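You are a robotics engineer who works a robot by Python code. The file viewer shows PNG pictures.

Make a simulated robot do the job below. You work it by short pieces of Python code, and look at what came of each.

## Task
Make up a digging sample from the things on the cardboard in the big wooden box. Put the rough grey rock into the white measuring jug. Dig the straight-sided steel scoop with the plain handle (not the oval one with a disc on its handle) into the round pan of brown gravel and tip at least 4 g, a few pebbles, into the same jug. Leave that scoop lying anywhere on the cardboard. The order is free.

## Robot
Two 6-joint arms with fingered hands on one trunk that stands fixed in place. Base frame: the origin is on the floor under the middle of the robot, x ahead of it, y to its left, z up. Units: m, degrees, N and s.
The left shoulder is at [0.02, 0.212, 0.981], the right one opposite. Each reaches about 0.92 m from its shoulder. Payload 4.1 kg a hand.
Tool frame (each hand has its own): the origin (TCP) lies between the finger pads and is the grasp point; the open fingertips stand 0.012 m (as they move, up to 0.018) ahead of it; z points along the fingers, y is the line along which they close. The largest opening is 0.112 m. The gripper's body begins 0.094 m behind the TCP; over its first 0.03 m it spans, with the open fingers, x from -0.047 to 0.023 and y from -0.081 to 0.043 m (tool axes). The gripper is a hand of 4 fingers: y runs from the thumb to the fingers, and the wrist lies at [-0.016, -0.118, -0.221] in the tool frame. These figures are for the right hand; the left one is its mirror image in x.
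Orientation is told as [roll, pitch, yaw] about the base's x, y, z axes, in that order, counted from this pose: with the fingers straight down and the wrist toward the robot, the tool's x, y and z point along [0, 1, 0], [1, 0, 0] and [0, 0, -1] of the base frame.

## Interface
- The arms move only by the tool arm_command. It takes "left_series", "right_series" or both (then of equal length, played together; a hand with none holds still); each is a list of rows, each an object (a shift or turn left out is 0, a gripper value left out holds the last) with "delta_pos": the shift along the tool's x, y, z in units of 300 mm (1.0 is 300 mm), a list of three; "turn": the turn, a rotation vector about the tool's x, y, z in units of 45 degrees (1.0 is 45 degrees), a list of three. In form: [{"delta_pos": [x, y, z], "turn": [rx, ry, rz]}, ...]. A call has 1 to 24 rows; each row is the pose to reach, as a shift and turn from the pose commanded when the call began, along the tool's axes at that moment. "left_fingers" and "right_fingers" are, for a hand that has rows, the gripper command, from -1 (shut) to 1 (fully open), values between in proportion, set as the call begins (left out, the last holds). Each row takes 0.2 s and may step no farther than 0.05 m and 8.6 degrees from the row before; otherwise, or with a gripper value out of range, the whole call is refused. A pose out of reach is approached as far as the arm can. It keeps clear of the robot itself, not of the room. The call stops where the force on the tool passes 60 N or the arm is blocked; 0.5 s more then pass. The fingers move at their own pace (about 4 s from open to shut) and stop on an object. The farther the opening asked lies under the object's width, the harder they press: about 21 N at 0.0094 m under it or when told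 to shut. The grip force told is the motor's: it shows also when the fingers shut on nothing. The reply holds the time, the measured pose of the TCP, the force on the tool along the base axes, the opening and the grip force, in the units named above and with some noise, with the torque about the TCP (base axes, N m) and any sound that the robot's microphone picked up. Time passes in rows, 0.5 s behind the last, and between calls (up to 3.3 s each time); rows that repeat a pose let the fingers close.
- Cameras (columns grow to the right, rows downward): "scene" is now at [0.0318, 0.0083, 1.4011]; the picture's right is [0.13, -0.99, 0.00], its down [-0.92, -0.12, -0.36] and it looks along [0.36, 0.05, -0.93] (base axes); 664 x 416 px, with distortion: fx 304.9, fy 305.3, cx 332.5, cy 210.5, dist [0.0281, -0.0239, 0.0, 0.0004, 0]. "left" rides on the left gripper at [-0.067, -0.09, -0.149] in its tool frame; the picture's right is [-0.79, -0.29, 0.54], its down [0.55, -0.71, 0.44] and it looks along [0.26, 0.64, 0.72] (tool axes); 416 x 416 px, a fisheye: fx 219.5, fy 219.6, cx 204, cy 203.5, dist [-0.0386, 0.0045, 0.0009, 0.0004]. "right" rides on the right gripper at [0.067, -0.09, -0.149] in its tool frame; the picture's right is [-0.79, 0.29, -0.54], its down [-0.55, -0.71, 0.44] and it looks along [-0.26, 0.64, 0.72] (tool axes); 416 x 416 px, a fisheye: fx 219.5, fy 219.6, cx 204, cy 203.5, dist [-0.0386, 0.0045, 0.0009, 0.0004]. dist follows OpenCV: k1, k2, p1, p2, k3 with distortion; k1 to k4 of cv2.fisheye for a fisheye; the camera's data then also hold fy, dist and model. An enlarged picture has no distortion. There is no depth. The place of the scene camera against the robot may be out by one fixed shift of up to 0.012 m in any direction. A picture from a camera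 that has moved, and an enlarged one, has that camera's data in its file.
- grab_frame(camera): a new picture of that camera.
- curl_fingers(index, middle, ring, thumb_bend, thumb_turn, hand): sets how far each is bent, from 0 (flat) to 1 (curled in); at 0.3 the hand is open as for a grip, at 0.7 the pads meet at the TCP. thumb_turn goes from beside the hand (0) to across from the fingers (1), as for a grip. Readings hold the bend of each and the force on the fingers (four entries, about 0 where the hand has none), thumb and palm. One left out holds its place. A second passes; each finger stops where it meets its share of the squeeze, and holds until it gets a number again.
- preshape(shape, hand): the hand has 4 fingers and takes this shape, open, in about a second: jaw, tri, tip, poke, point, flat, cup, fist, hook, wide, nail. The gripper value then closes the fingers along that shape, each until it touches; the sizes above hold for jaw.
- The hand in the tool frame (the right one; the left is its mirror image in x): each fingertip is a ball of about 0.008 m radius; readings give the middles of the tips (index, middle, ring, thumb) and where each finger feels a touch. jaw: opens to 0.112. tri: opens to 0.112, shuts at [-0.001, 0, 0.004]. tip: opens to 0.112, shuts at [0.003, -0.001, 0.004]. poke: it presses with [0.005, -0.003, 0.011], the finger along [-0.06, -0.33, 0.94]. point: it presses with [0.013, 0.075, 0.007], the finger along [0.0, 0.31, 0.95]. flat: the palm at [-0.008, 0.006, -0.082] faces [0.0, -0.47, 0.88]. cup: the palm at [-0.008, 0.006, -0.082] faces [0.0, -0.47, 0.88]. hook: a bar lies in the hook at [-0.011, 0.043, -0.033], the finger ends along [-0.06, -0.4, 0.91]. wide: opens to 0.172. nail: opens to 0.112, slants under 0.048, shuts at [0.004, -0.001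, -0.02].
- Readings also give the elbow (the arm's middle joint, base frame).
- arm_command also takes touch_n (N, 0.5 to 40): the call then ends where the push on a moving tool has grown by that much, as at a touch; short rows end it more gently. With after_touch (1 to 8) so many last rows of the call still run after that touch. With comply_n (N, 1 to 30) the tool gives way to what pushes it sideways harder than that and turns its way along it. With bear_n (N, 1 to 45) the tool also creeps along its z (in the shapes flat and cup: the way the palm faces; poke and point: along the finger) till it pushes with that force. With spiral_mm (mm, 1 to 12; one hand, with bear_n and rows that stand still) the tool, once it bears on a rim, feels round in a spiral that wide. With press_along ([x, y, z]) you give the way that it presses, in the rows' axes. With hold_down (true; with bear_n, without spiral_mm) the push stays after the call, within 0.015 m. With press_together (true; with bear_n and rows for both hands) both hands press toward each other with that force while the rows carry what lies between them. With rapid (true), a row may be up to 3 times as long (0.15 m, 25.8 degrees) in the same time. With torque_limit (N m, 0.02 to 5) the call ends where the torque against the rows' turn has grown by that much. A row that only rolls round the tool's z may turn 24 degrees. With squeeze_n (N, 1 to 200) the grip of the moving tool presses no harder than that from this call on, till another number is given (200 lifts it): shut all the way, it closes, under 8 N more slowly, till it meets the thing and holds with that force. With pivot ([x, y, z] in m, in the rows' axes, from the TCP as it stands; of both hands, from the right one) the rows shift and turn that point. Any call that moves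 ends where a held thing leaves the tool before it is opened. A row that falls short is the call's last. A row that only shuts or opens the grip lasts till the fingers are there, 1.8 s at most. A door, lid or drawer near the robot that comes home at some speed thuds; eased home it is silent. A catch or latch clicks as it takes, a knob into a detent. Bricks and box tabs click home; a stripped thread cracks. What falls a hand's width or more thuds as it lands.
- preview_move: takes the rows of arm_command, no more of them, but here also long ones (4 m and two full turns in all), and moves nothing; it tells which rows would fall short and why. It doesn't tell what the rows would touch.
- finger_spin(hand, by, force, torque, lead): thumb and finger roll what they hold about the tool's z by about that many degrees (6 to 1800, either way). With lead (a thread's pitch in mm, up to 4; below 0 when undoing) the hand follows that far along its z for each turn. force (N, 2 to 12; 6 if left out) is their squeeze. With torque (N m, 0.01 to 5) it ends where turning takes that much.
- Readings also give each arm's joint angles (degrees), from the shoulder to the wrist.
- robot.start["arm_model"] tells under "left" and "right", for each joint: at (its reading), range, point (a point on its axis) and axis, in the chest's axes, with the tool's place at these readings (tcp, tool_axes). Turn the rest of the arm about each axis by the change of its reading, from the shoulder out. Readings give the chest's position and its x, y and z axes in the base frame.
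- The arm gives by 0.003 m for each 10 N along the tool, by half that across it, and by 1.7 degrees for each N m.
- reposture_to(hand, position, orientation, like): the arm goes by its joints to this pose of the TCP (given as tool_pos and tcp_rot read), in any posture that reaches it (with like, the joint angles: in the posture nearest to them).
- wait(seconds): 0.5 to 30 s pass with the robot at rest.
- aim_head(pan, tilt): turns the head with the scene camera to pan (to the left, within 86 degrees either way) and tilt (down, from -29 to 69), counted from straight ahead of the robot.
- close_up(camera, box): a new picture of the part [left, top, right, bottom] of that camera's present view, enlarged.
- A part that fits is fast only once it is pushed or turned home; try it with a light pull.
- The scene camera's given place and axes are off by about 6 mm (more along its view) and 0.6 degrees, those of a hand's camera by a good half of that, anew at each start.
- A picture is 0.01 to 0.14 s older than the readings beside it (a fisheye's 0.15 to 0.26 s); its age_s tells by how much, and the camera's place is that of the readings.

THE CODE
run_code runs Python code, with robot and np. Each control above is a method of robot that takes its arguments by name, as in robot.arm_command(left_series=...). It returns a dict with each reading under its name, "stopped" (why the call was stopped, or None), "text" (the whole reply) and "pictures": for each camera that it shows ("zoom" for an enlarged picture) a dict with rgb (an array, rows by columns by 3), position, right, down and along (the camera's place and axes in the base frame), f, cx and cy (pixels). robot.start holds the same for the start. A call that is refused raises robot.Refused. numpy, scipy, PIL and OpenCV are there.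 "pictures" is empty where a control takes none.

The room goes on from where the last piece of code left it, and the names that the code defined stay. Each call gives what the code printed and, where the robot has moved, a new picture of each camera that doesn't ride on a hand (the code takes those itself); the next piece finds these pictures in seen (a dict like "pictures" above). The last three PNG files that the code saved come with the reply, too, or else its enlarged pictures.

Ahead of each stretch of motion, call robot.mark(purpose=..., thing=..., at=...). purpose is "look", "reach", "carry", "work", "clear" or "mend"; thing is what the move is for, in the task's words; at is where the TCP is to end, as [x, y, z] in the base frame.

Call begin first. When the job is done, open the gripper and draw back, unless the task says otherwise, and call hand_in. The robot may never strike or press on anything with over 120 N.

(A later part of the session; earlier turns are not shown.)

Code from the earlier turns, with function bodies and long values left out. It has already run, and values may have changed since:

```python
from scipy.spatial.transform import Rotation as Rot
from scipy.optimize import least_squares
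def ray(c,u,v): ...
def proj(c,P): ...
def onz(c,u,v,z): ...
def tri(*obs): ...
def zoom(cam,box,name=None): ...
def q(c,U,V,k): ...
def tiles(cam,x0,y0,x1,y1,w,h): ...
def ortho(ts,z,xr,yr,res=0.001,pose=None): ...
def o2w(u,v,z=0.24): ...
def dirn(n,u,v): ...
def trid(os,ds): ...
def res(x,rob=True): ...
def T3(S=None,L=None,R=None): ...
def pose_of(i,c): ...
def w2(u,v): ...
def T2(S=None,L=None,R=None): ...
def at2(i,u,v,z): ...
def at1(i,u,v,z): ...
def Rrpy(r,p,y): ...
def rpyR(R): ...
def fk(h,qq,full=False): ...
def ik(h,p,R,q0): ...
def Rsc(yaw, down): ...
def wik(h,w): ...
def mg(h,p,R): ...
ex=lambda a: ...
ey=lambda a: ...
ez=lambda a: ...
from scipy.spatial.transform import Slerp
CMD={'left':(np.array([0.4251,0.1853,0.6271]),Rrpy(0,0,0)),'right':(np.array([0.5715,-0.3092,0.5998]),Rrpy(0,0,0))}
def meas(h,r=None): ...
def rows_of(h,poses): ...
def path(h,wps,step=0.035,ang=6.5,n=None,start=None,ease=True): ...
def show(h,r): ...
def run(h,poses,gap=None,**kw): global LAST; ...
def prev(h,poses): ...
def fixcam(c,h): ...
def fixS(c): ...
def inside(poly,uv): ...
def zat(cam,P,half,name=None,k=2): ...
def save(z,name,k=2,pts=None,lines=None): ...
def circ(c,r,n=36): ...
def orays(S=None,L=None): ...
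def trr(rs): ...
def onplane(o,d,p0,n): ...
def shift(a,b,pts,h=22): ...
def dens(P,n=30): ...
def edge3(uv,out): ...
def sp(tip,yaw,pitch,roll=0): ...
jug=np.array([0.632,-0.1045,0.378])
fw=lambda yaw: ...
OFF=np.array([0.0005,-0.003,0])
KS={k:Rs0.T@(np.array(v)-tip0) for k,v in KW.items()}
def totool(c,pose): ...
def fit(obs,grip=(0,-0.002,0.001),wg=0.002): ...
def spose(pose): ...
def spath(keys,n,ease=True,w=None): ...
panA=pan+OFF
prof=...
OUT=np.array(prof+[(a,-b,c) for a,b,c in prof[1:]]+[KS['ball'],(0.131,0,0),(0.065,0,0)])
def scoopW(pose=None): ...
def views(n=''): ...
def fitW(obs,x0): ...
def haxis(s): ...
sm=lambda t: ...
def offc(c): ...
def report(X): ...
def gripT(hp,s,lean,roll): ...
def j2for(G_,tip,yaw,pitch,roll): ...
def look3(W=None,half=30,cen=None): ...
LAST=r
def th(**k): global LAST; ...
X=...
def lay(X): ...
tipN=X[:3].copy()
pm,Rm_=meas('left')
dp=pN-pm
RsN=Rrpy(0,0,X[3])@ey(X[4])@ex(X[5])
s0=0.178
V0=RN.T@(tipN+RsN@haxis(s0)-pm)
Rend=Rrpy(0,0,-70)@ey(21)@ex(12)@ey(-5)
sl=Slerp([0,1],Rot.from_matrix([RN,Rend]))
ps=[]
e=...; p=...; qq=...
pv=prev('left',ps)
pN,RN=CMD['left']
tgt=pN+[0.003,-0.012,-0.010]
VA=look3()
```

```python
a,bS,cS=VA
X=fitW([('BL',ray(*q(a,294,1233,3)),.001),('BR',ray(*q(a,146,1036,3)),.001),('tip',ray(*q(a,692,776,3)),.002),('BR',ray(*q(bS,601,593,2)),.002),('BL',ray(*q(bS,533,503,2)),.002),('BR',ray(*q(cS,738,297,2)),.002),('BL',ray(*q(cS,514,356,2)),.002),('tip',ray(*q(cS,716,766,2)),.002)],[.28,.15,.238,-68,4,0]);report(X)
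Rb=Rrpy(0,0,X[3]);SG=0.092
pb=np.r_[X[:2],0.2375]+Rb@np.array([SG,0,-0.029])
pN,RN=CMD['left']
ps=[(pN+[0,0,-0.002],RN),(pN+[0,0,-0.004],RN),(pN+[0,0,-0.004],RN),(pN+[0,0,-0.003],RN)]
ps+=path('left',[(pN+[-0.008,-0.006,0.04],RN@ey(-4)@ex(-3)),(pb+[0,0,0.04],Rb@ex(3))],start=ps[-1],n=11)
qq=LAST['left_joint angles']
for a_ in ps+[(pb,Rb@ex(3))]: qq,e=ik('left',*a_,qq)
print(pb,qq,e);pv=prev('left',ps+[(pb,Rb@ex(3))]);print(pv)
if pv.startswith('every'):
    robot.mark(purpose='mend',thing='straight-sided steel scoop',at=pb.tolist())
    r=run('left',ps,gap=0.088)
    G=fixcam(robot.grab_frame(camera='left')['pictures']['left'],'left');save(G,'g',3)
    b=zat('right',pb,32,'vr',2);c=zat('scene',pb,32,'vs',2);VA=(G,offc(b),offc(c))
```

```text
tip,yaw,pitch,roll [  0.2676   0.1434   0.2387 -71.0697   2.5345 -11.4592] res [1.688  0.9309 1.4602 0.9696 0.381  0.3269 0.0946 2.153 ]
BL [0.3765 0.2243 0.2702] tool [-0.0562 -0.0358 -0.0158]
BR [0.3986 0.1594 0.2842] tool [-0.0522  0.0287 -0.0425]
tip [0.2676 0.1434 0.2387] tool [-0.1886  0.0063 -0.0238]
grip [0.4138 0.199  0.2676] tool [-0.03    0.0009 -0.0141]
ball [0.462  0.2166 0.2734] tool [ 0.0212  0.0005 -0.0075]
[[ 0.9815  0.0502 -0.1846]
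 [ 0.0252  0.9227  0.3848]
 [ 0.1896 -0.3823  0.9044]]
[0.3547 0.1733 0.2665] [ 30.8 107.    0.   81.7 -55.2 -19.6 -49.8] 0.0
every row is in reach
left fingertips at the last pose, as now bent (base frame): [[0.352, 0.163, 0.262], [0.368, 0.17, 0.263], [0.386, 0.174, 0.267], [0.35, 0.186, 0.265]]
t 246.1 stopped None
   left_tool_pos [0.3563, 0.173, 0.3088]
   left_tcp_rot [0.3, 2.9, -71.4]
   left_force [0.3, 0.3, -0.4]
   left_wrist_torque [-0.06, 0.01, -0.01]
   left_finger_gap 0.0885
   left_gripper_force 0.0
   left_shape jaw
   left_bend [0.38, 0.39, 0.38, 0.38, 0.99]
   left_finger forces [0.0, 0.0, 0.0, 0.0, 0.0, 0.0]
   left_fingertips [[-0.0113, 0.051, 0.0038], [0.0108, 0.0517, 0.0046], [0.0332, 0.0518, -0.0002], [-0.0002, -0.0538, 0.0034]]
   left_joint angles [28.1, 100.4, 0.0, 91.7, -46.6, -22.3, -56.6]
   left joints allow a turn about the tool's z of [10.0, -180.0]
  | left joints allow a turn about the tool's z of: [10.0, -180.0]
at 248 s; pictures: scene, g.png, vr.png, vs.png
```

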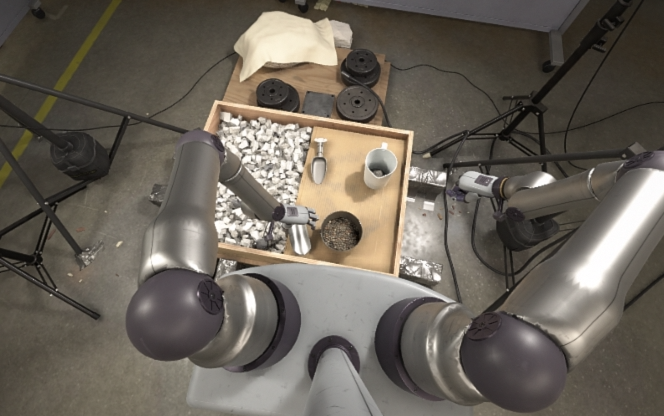

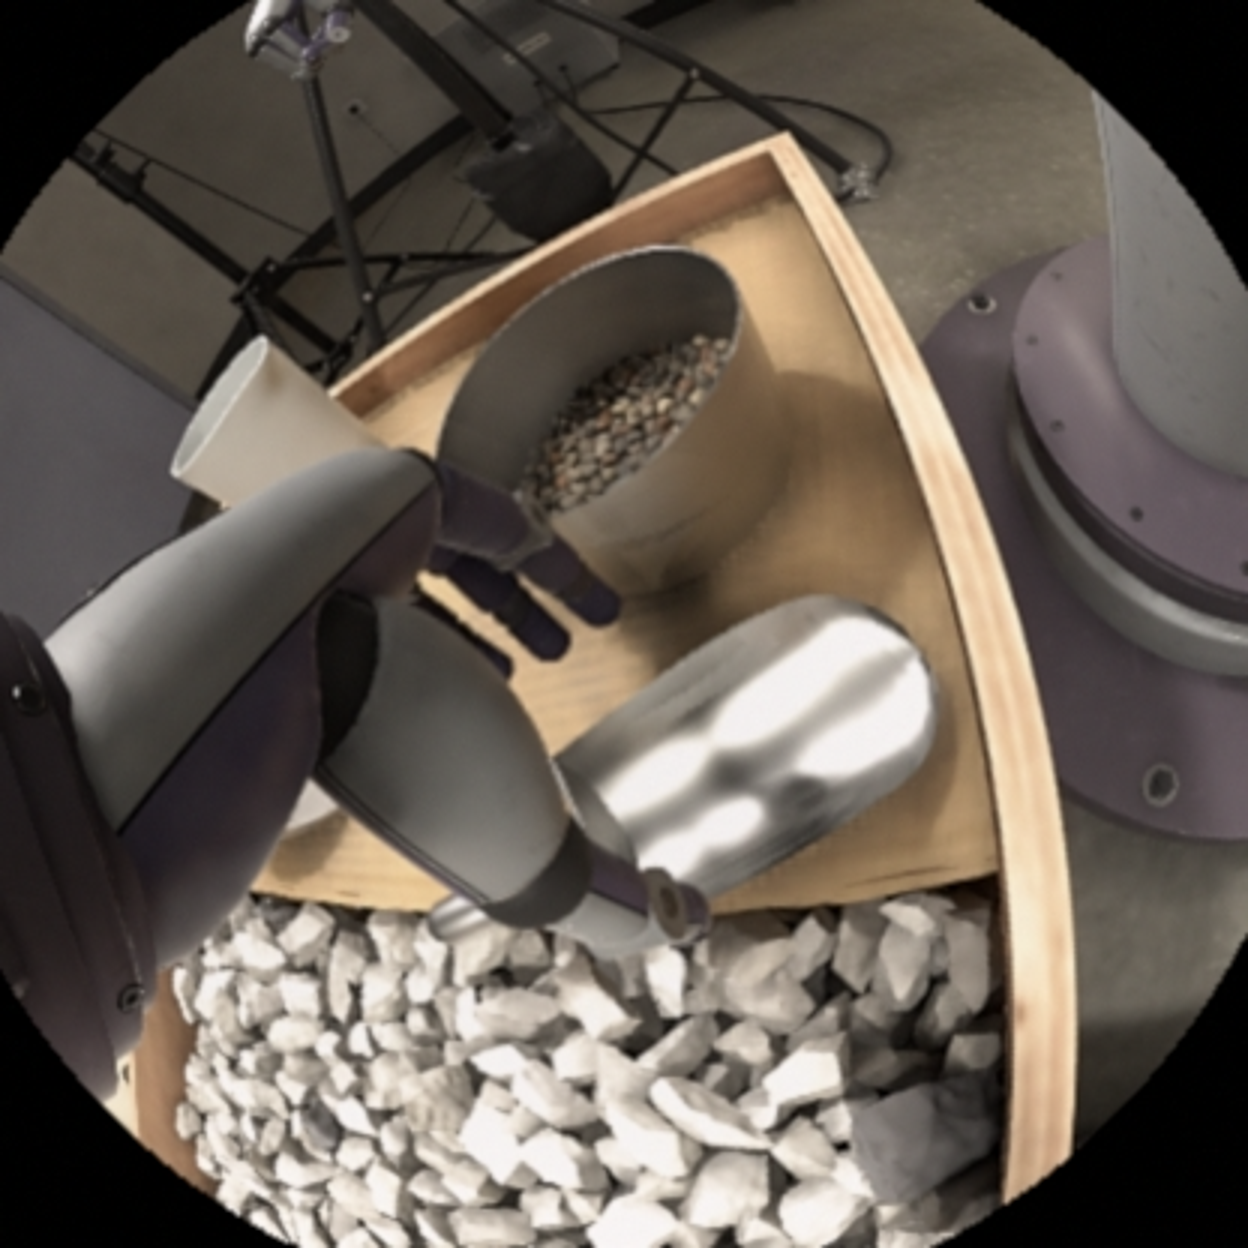

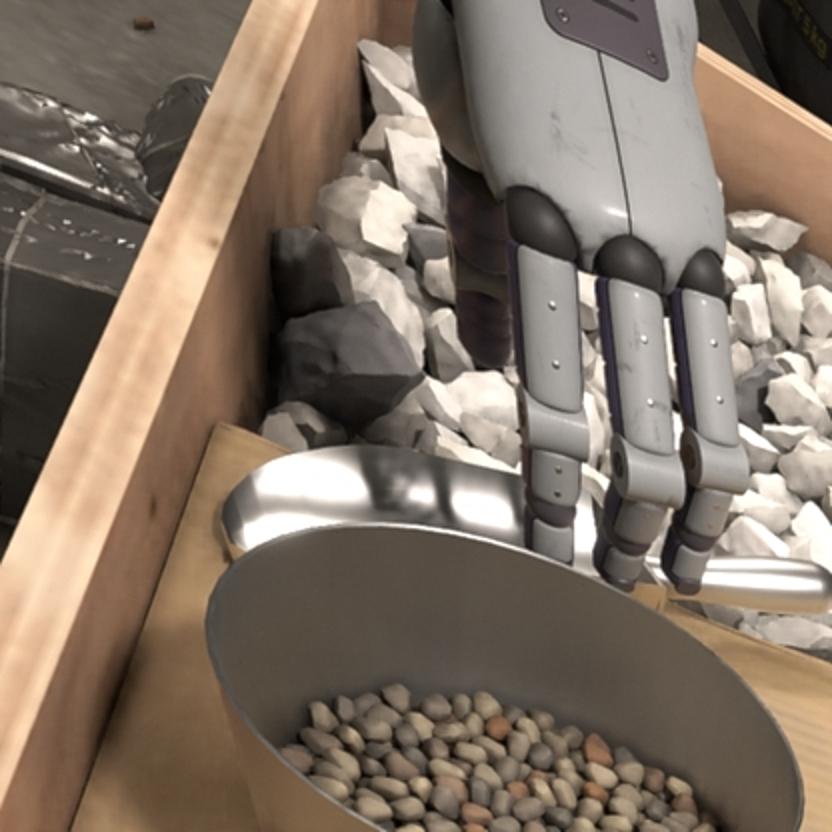

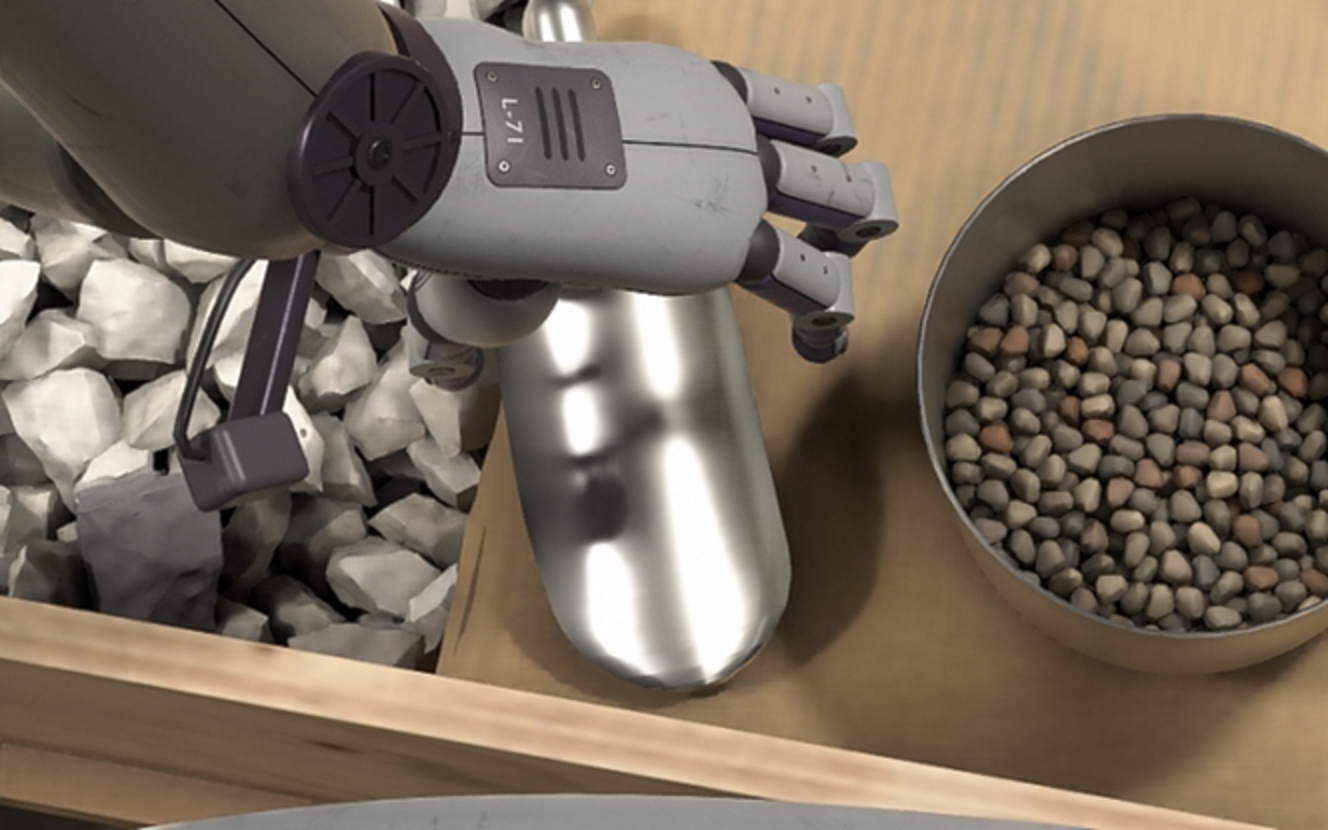

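```python
a,bS,cS=VA
X=fitW([('BR',ray(*q(a,555,757,3)),.001),('tip',ray(*q(a,893,622,3)),.002),('ball',ray(*q(a,450,922,3)),.002),('BR',ray(*q(bS,662,588,2)),.002),('ball',ray(*q(bS,808,586,2)),.002),('ball',ray(*q(cS,556,15,2)),.003),('tip',ray(*q(cS,692,688,2)),.002)],X);report(X)
W=OUT@(Rrpy(0,0,X[3])@ey(X[4])@ex(X[5])).T+X[:3]
z=fixcam(zoom('left',[170,185,325,320]),'left');save(z,'vl',3,W);save(bS,'vr',2,W);save(cS,'vs',2,W)
```

```text
tip,yaw,pitch,roll [  0.2645   0.1445   0.2719 -66.4216  -8.8876  19.7764] res [2.0396 4.527  1.2923 3.2008 0.5676 1.4751 1.4333]
BL [0.3801 0.2187 0.2946] tool [ 0.037  -0.035   0.0162]
BR [0.4035 0.1572 0.2713] tool [0.0395 0.0319 0.0362]
tip [0.2645 0.1445 0.2719] tool [-0.0963 -0.0004  0.0364]
grip [0.4129 0.2016 0.2688] tool [ 0.0625 -0.007   0.0407]
ball [0.4604 0.2213 0.2644] tool [ 0.1138 -0.0103  0.0456]
[[ 0.9834  0.0281 -0.1791]
 [-0.0778  0.9577 -0.277 ]
 [ 0.1638  0.2864  0.944 ]]
at 251 s; pictures: vl.png, vr.png, vs.png
```

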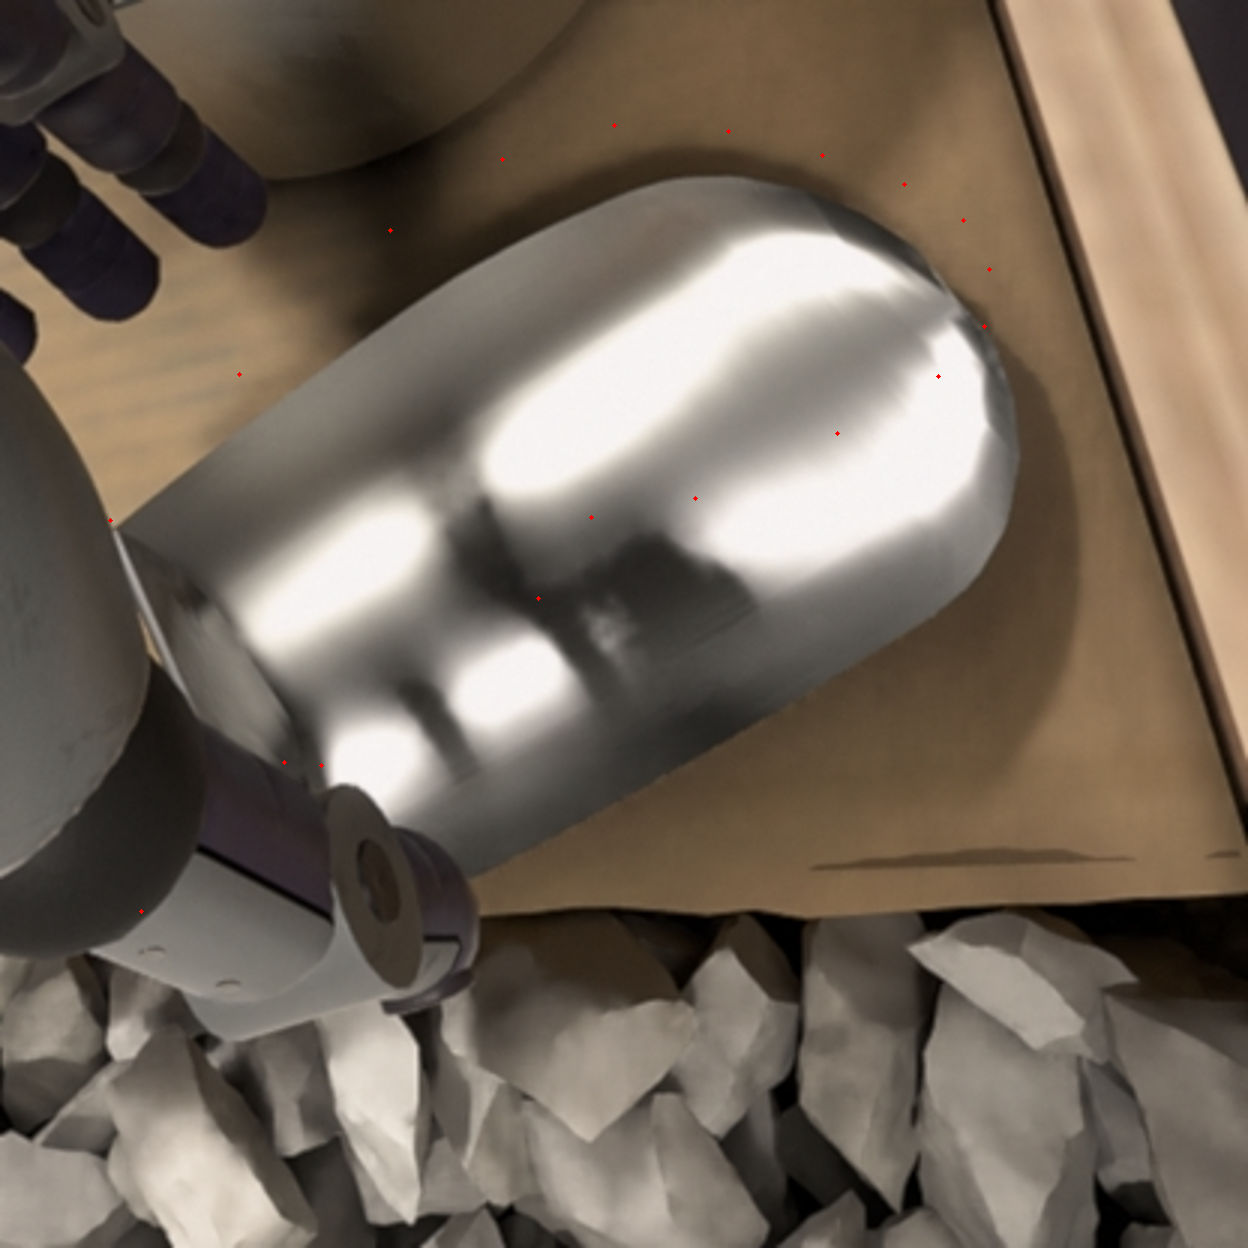

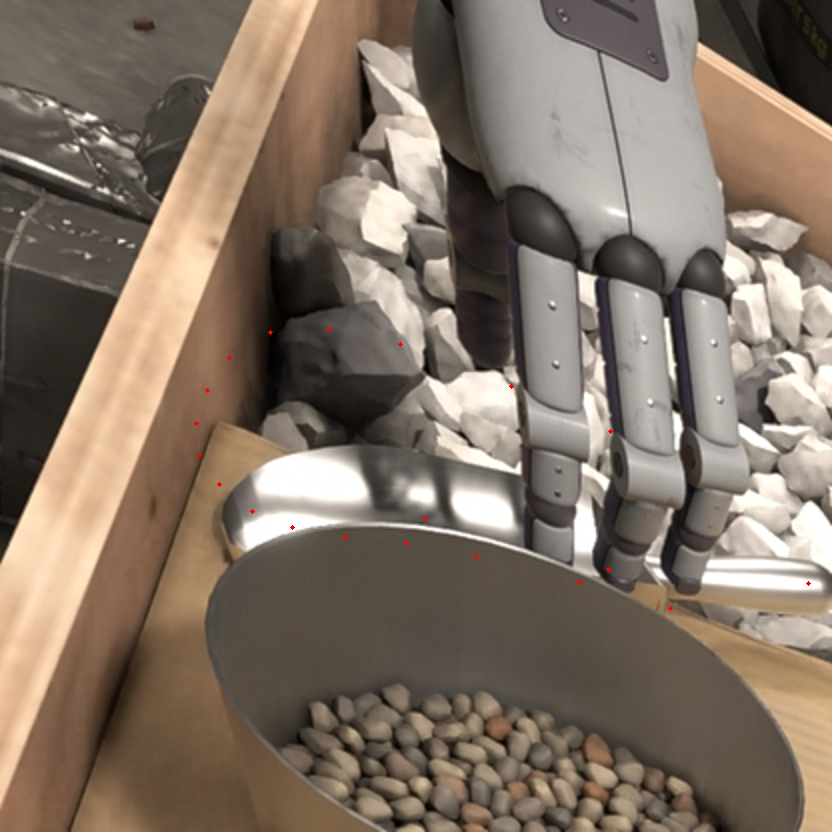

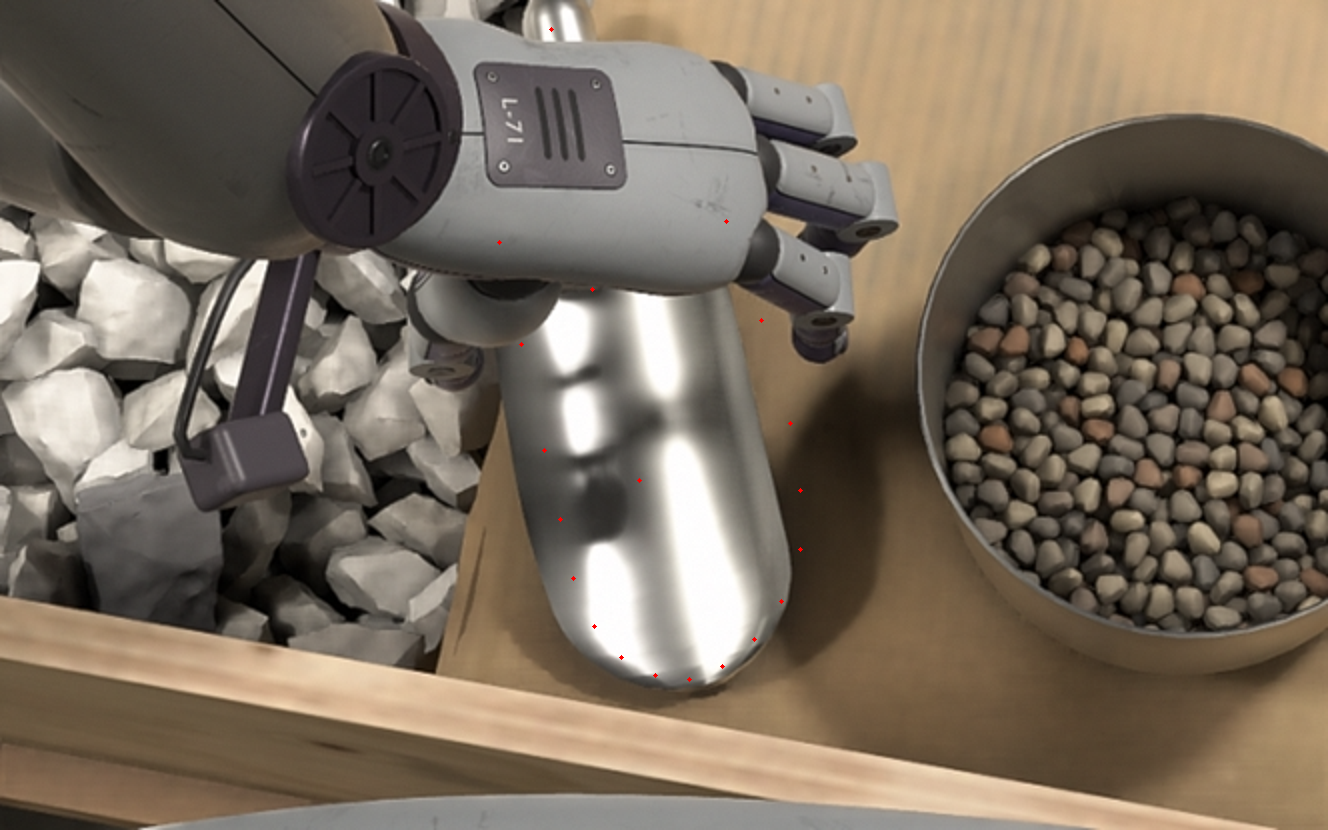

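```python
def rimcurve(pr):
    P=np.array([(a,-b,c) for a,b,c in pr[:0:-1]]+list(pr));return dens(P,25)
RIM=rimcurve(prof)
def fitE(obs,edges,x0,prior=None):
    def f(x):
        R=Rrpy(0,0,x[3])@ey(x[4])@ex(x[5]);out=[np.cross(x[:3]+R@KS[k]-o,d)/w for k,(o,d),w in obs]
        Wr=RIM@R.T+x[:3]
        out.append([np.linalg.norm(np.cross(Wr-o,d),axis=1).min()/0.0015 for o,d in edges])
        if prior: out.append(prior(x))
        return np.concatenate(out)
    s=least_squares(f,x0,x_scale=[.01,.01,.01,5,5,5],diff_step=1e-3);print(s.x,'rms',np.sqrt((s.fun**2).mean()),abs(s.fun).max());return s.x
edges=[ray(*q(z,u,v,3)) for u,v in[(480,877),(700,752),(900,638),(300,388),(480,262)]]+[ray(*q(cS,u,v,2)) for u,v in[(497,360),(522,500),(730,295),(768,450)]]+[ray(*q(bS,u,v,2)) for u,v in[(400,449),(515,474)]]
X=fitE([('BR',ray(*q(z,113,527,3)),.001),('tip',ray(*q(z,965,305,3)),.002),('BR',ray(*q(bS,662,588,2)),.002),('ball',ray(*q(bS,808,586,2)),.002),('tip',ray(*q(cS,692,688,2)),.002)],edges,[.268,.143,.238,-71,0.5,-11],lambda x:[(x[2]-0.2385)/0.001])
report(X)
W=OUT@(Rrpy(0,0,X[3])@ey(X[4])@ex(X[5])).T+X[:3];save(z,'vl',2,W);save(bS,'vr',2,W);save(cS,'vs',1,W)
```

```text
[  0.2673   0.1425   0.2374 -70.2442  -0.4496 -10.1785] rms 0.822481431394669 2.3366979769552376
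BL [0.3766 0.2248 0.263 ] tool [ 0.0355 -0.0403  0.0481]
BR [0.4004 0.1603 0.2755] tool [0.0376 0.0278 0.0322]
tip [0.2673 0.1425 0.2374] tool [-0.0945  0.0042  0.0708]
grip [0.414  0.2001 0.2582] tool [ 0.0631 -0.0047  0.0513]
ball [0.4622 0.2184 0.2614] tool [ 0.1146 -0.0069  0.0485]
[[ 0.9997  0.0224 -0.0093]
 [-0.0197  0.9738  0.2264]
 [ 0.0141 -0.2262  0.974 ]]
at 251 s; pictures: vl.png, vr.png, vs.png
```

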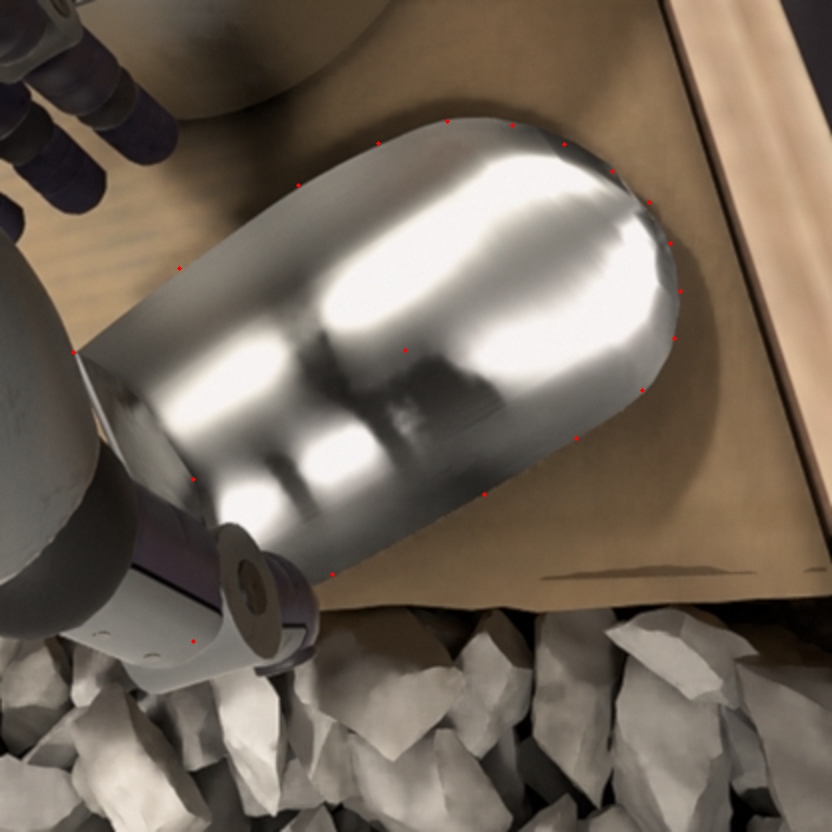

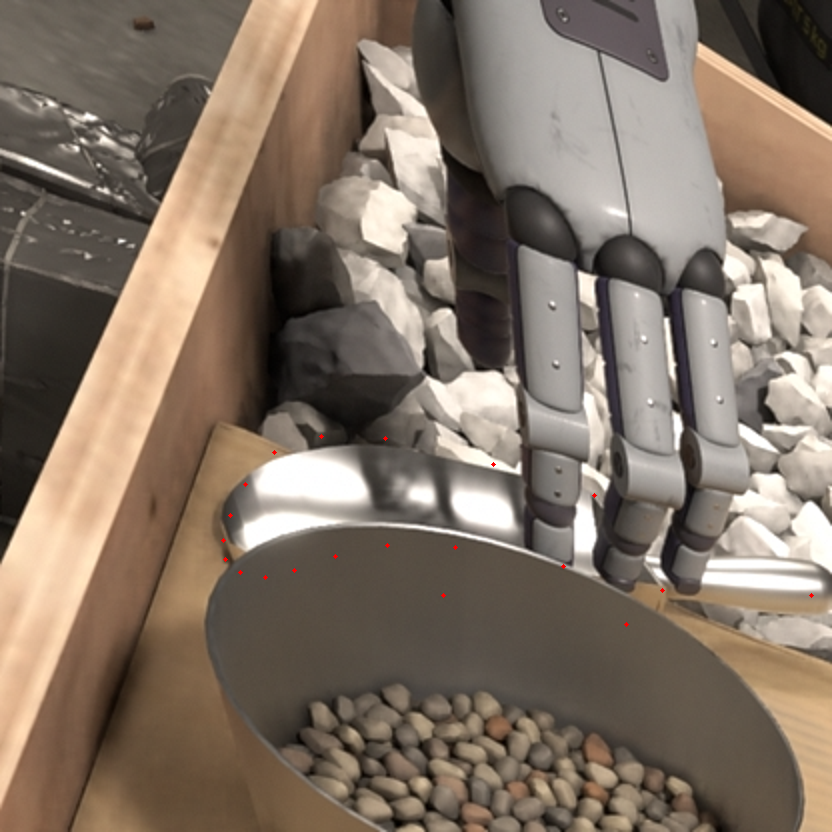

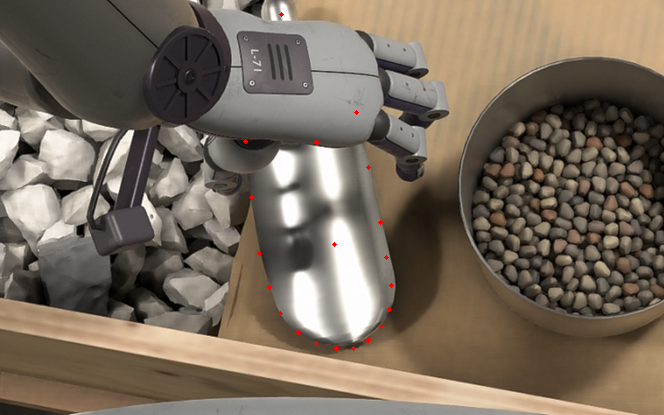

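```python
SG=0.0925
Rst=ey(-4);pst=np.array([SG,0,-0.0255])-Rst@np.array([0,0,0.0035])
# hand spheres in tool frame (left), gripping 0.07
HS=[]
def seg(a,b,ra,rb,n=6):
    for t_ in np.linspace(0,1,n): HS.append(list(np.array(a)*(1-t_)+np.array(b)*t_)+[ra*(1-t_)+rb*t_])
seg((-.010,.042,.004),(-.013,.050,-.040),.008,.012);seg((-.013,.05,-.04),(-.013,.03,-.08),.012,.011)
seg((.011,.042,.004),(.011,.057,-.030),.008,.012);seg((.011,.057,-.03),(.011,.033,-.072),.012,.011)
seg((.032,.042,0),(.033,.054,-.034),.008,.012);seg((.033,.054,-.034),(.035,.03,-.075),.012,.011)
seg((0,-.043,.003),(0,-.048,-.018),.009,.014);seg((0,-.048,-.018),(-.005,-.05,-.062),.014,.016)
HS=np.array(HS)
SC=np.array([(s_,0.036*np.sin(a_),-0.035*(1-np.cos(a_))) for s_ in np.arange(0,0.132,0.003) for a_ in np.linspace(-1.57,1.57,25) if abs(0.036*np.sin(a_))<=np.interp(s_,[p_[0] for p_ in prof],[p_[1] for p_ in prof])+1e-4 and 0.035*(1-np.cos(a_))<=np.interp(s_,[p_[0] for p_ in prof],[-p_[2] for p_ in prof])+1e-4])
SC=np.vstack([np.c_[SC,np.zeros(len(SC))],[list(haxis(s_))+[0.01] for s_ in np.arange(.135,.21,.005)]])
def wall(P,r,c,z0=0.237,z1=0.314,r0=0.067,r1=0.0765):
    rho=np.hypot(P[:,0]-c[0],P[:,1]-c[1]);A=np.array([r0,z0]);B=np.array([r1,z1]);Q=np.c_[rho,P[:,2]]
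    t_=np.clip((Q-A)@(B-A)/((B-A)@(B-A)),0,1);D=Q-A-t_[:,None]*(B-A);d=np.linalg.norm(D,axis=1)
    return (np.where((t_<1)&(D[:,0]>0),-d,d)-r).min()
def clear(pose,c=None,**k):
    c=panA if c is None else c;p,R=pose;Rs=R@Rst.T
    return round(wall((SC[:,:3]-pst)@Rs.T+p,SC[:,3],c,**k),4),round(wall(HS[:,:3]@R.T+p,HS[:,3],c,**k),4)
DIG=[(-0.022,0.266,48),(0.0,0.247,45),(0.015,0.242,41),(0.032,0.242,34),(0.046,0.244,29),(0.054,0.256,23),(0.057,0.275,15),(0.057,0.31,2),(0.055,0.345,-8)]
for yaw in(-115,-100,-85,-70):
    print(yaw,[float(np.ravel([mg('left',*sp(panA+fw(yaw)*d+[0,0,z],yaw,pt))])[-2 if mg('left',*sp(panA+fw(yaw)*d+[0,0,z],yaw,pt)) is not None else 0] or 999) for d,z,pt in DIG])
print([clear(sp(panA+fw(-90)*d+[0,0,z],-90,pt)) for d,z,pt in DIG])
jugA=jug+OFF
for roll in(-10,-20,-30):
  for yaw in(-30,-20,-10,0):
    out=[]
    for d,z,pt,f in[(-0.025,0.425,-5,.5),(-0.018,0.41,10,.7),(-0.018,0.395,25,.9),(-0.018,0.39,40,1),(-0.018,0.39,48,1)]:
        qq,e=ik('left',*sp(np.r_[jugA[:2],z]+fw(yaw)*d,yaw,pt,roll*f),[0,107,0,50,50,-33,-80]);out.append('%5.1f %3.0f %3.0f %3.0f%s'%(qq[1],qq[3],qq[4],qq[5],'!' if e>0.01 else ' '))
    print(roll,yaw,' | '.join(out))
```

```text
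-115 [110.6, 112.7, 112.7, 112.1, 111.7, 110.6, 109.9, 112.0, 116.9]
-100 [111.7, 113.9, 113.7, 112.7, 112.0, 110.3, 108.6, 108.6, 110.5]
-85 [113.8, 116.1, 115.9, 114.4, 113.4, 111.1, 108.4, 106.3, 106.2]
-70 [116.6, 119.1, 118.8, 116.8, 115.6, 112.8, 109.2, 105.3, 103.5]
[(np.float64(0.0084), np.float64(0.0229)), (np.float64(0.0067), np.float64(0.0121)), (np.float64(0.0057), np.float64(0.0115)), (np.float64(0.0016), np.float64(0.0113)), (np.float64(0.0087), np.float64(0.0098)), (np.float64(0.0091), np.float64(0.0109)), (np.float64(0.0073), np.float64(0.0121)), (np.float64(0.0044), np.float64(0.0192)), (np.float64(0.0136), np.float64(0.0328))]
-10 -30 112.6  31 -114 -12! | 106.0  36  30  -4! | 107.7  34  60 -17  | 111.0  35  56 -33  | 114.5  31  59 -39 
-10 -20 105.6  42  -8  -4  | 104.6  36  77 -10  | 107.5  37  64 -27  | 113.6  29  70 -39  | 118.0  21  73 -44!
-10 -10 102.3  45  40  -9  | 103.4  44  64 -22  | 108.5  37  72 -35  | 118.0  18  82 -46! | 118.0  20  80 -50!
-10 0 100.6  55  41 -22  | 103.4  47  68 -31  | 110.5  33  81 -43  | 118.0  18  88 -52! | 118.0  18  86 -56!
-20 -30 109.2  41 -63 -14  | 105.6  47   1 -18  | 106.7  51  16 -32  | 109.7  50  26 -43  | 112.1  47  32 -47 
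-20 -20 104.3  50 -11 -15  | 104.0  51  22 -24  | 107.1  50  32 -37  | 111.7  45  42 -46  | 115.1  38  48 -49 
-20 -10 102.0  56  14 -23  | 103.7  54  36 -32  | 108.4  48  47 -42  | 114.6  37  57 -50  | 118.0  29  62 -52!
-20 0 101.4  61  28 -31  | 104.4  54  49 -39  | 110.5  43  60 -48  | 118.0  27  71 -54! | 118.0  26  72 -56!
-30 -30 108.4  45 -48 -20  | 105.9  54 -11 -31  | 108.1  57  -1 -45  | 110.6  58   6 -54  | 112.3  56  12 -57 
-30 -20 104.2  55 -13 -25  | 105.0  58   8 -37  | 108.8  58  15 -50  | 112.5  54  22 -56  | 114.8  50  28 -58 
-30 -10 102.7  61   7 -33  | 105.3  60  23 -44  | 110.4  55  30 -53  | 115.2  47  38 -58  | 118.0  40  44 -58!
-30 0 102.8  64  22 -40  | 106.6  58  37 -49  | 112.7  49  45 -56  | 118.0  38  53 -60! | 118.0  36  56 -60!
at 251 s; pictures: none, as the robot has not moved
```

```python
gp=sp(X[:3],X[3],X[4],X[5]-0.5);print(gp[0],ik('left',*gp,LAST['left_joint angles']))
Ph=HS[:,:3]@gp[1].T+gp[0];print('pan clearance',(np.hypot(Ph[:,0]-panA[0],Ph[:,1]-panA[1])-HS[:,3]).min()-0.0775,'low',(Ph[:,2]-HS[:,3]).min())
dp=CMD['left'][0]-meas('left')[0];print(dp)
ps=path('left',[(gp[0]-gp[1][:,2]*0.022+dp*.5,gp[1]),(gp[0]+dp*.5,gp[1])],n=8)
pv=prev('left',ps);print(pv)
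if pv.startswith('every'):
    robot.mark(purpose='reach',thing='straight-sided steel scoop',at=gp[0].tolist())
    r=run('left',ps)
    print(gp[1].T@(meas('left')[0]-gp[0]))
    BOXS=[150,140,345,335]
    z=fixcam(zoom('left',BOXS),'left');save(z,'vl',3,W)
    c=zat('scene',gp[0],26,'vs',1)
```

```text
[0.353  0.179  0.2651] (array([  47. ,  111. ,    0. ,   68.6, -114.3,  -29. ,   -3.9]), 0.0)
pan clearance 0.03270778034939453 low 0.2452077419119692
[-0.0016  0.0003 -0.0023]
every row is in reach
left fingertips at the last pose, as now bent (base frame): [[0.359, 0.128, 0.272], [0.38, 0.134, 0.27], [0.401, 0.142, 0.273], [0.336, 0.228, 0.252]]
t 256.8 stopped None
   left_tool_pos [0.3519, 0.1804, 0.2672]
   left_tcp_rot [-4.2, -10.7, -70.5]
   left_force [-0.2, -0.2, -0.3]
   left_wrist_torque [0.04, 0.03, -0.01]
   left_finger_gap 0.0885
   left_gripper_force 0.0
   left_shape jaw
   left_bend [0.38, 0.39, 0.38, 0.38, 0.99]
   left_finger forces [0.1, 0.0, 0.0, 0.1, 0.0, 0.0]
   left_fingertips [[-0.0113, 0.051, 0.0038], [0.0108, 0.0517, 0.0046], [0.0332, 0.0518, -0.0002], [0.0003, -0.0528, 0.0041]]
   left_joint angles [47.1, 110.6, 0.0, 69.3, -113.8, -28.9, -4.9]
   left joints allow a turn about the tool's z of [20.0, 0.0]
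  | left joints allow a turn about the tool's z of: [20.0, 0.0]
[-0.0007 -0.0013 -0.0023]
at 258 s; pictures: scene, vl.png, vs.png
```

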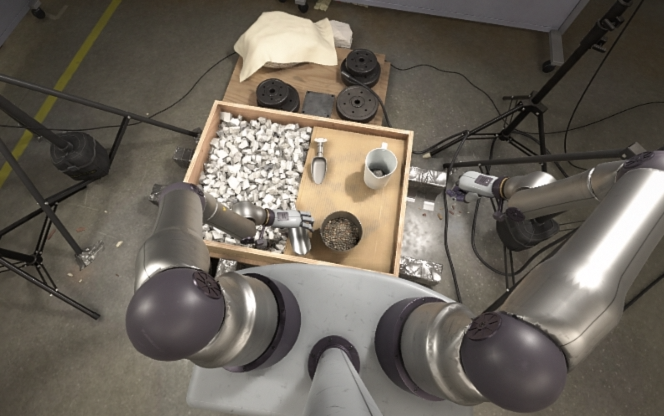

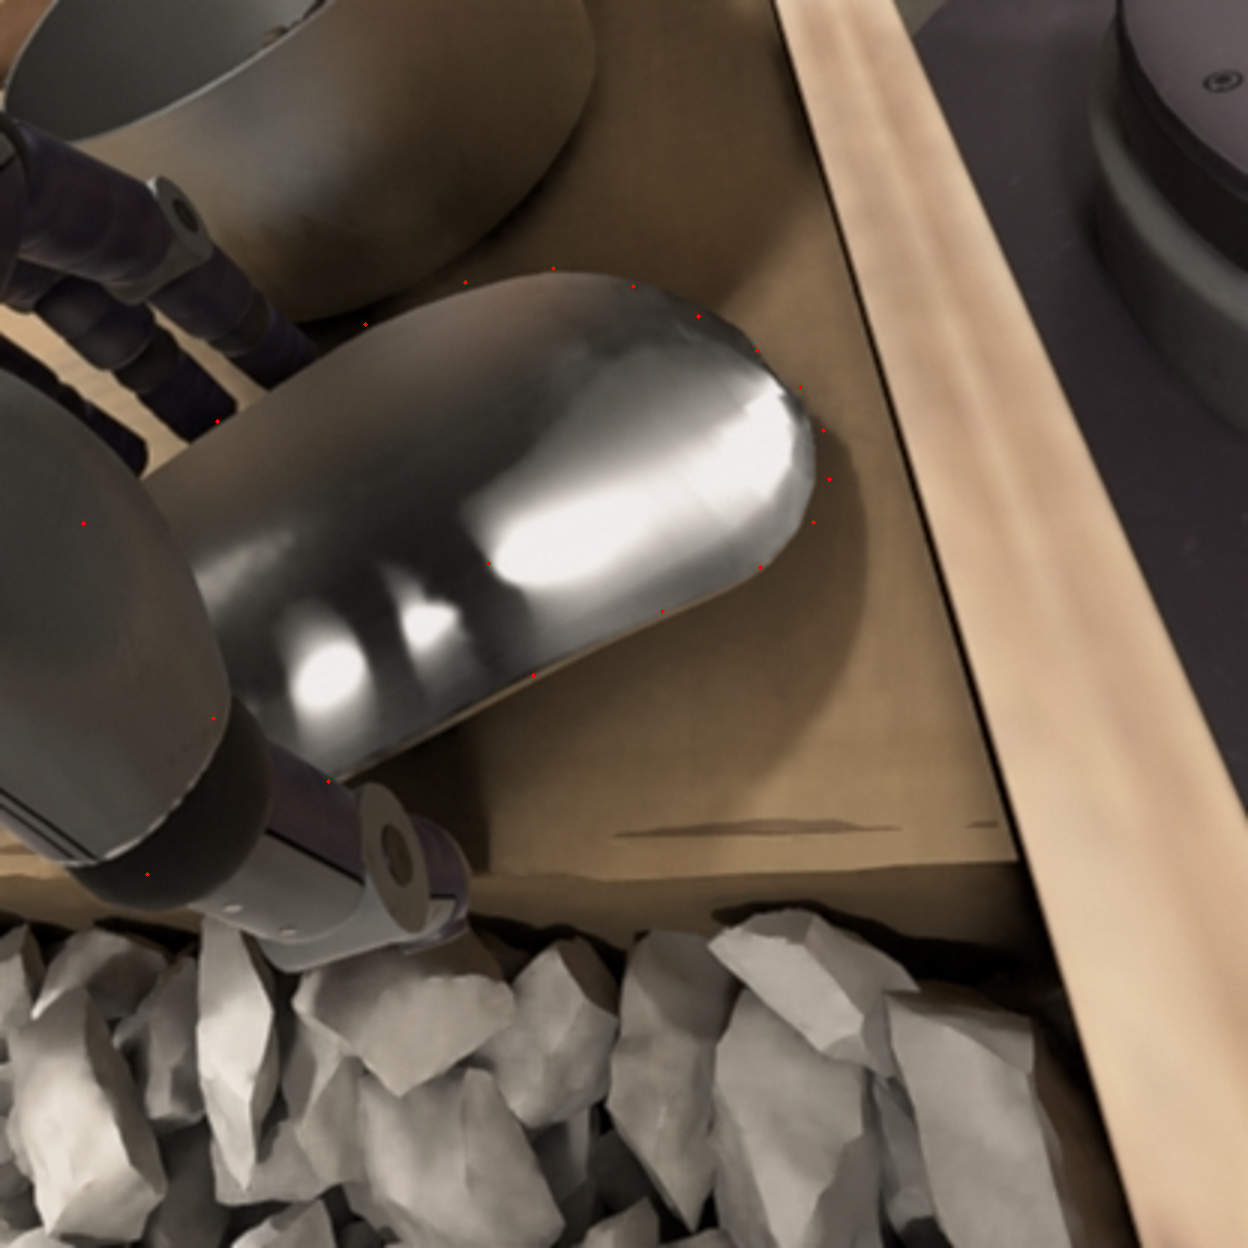

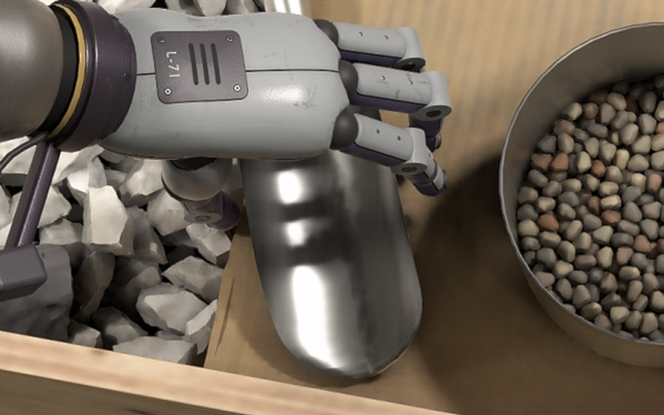

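```python
pN,RN=CMD['left'];tg=(pN+RN@np.array([0.001,0.0012,0.0025]),RN)
r=run('left',[tg]*7,gap=0)
z=fixcam(zoom('left',BOXS),'left');save(z,'vl',3,W);ZG=z
c=zat('scene',gp[0],26,'vs',1)
```

```text
t 262.9 stopped None
   left_tool_pos [0.3535, 0.1785, 0.2629]
   left_tcp_rot [-4.2, -10.8, -70.4]
   left_force [-0.8, 0.4, -0.6]
   left_mean force [0.05, -0.06, -0.09]
   left_wrist_torque [-0.01, 0.05, -0.04]
   left_finger_gap 0.0608
   left_gripper_force 21.1
   left_shape jaw
   left_bend [0.48, 0.5, 0.5, 0.48, 1.0]
   left_finger forces [12.7, 5.8, 2.8, 0.0, 21.5, 0.0]
   left_fingertips [[-0.0098, 0.0378, 0.0049], [0.0106, 0.036, 0.0036], [0.0311, 0.036, 0.0003], [-0.0003, -0.0407, 0.0031]]
   left_touch [[-0.0095, 0.0363, -0.0056], [0.0112, 0.0314, 0.0011], [0.031, 0.0311, -0.0031], [-0.0009, -0.0385, -0.0052]]
   left_joint angles [47.0, 111.5, 0.0, 67.8, -114.8, -29.1, -3.7]
   left joints allow a turn about the tool's z of [20.0, 0.0]
  | left joints allow a turn about the tool's z of: [20.0, 0.0]
at 264 s; pictures: scene, vl.png, vs.png
```

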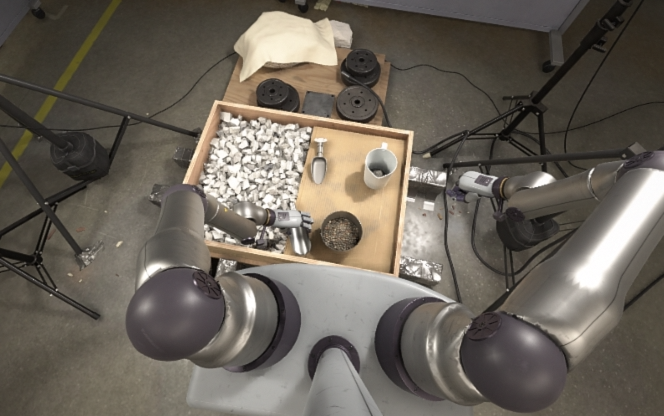

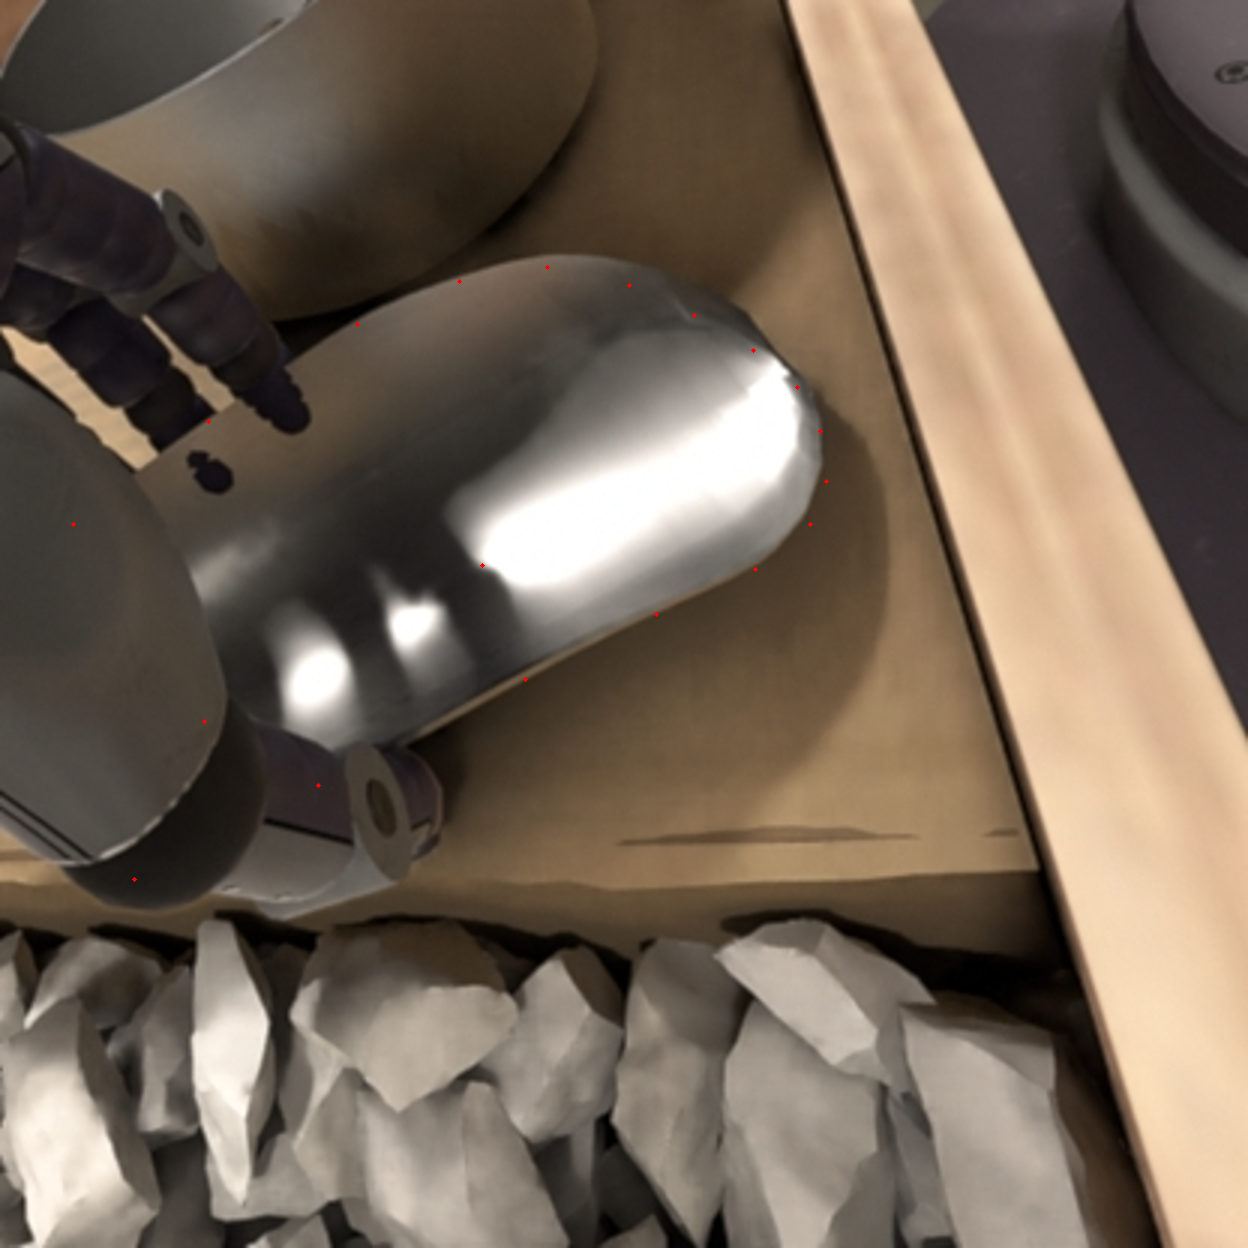

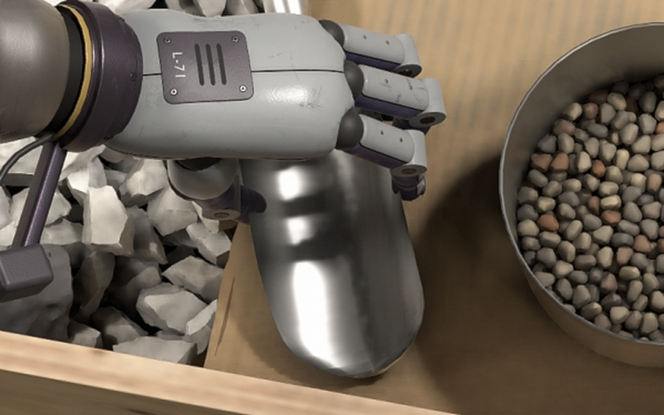

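```python
pN,RN=CMD['left']
robot.mark(purpose='carry',thing='straight-sided steel scoop',at=sp(panA+[0.022,0,0.27],-95,48)[0].tolist())
r=run('left',path('left',[(pN+[0.008,0,0.035],RN)],n=5))
def inhand(name='vl',k=2):
    z=fixcam(zoom('left',BOXS),'left');save(z,name,k,scoopW());return z
z=inhand(k=3)
b=zat('right',meas('left')[0],32);save(b,'vr',2,scoopW()-OFF)
c=zat('scene',meas('left')[0],30);save(c,'vs',1,scoopW()-OFF)
```

```text
t 265.3 stopped None
   left_tool_pos [0.3625, 0.1779, 0.2978]
   left_tcp_rot [-4.2, -10.7, -70.4]
   left_force [0.4, 0.6, -1.5]
   left_wrist_torque [0.01, 0.02, 0.04]
   left_finger_gap 0.056
   left_gripper_force 21.1
   left_shape jaw
   left_bend [0.5, 0.53, 0.52, 0.5, 1.0]
   left_finger forces [15.7, 4.8, 2.8, 0.0, 23.5, 0.1]
   left_fingertips [[-0.0092, 0.0365, 0.0045], [0.0117, 0.0317, 0.0042], [0.0316, 0.0341, -0.0003], [0.0001, -0.0383, 0.0027]]
   left_touch [[-0.0105, 0.0346, -0.0138], [0.0112, 0.0299, -0.0025], [0.0304, 0.0303, -0.0065], [0.0002, -0.0362, -0.0092]]
   left_joint angles [43.4, 104.6, 0.0, 79.4, -102.7, -27.7, -13.3]
   left joints allow a turn about the tool's z of [0.0, -240.0]
  | left joints allow a turn about the tool's z of: [0.0, -240.0]
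at 267 s; pictures: scene, vl.png, vr.png, vs.png
```

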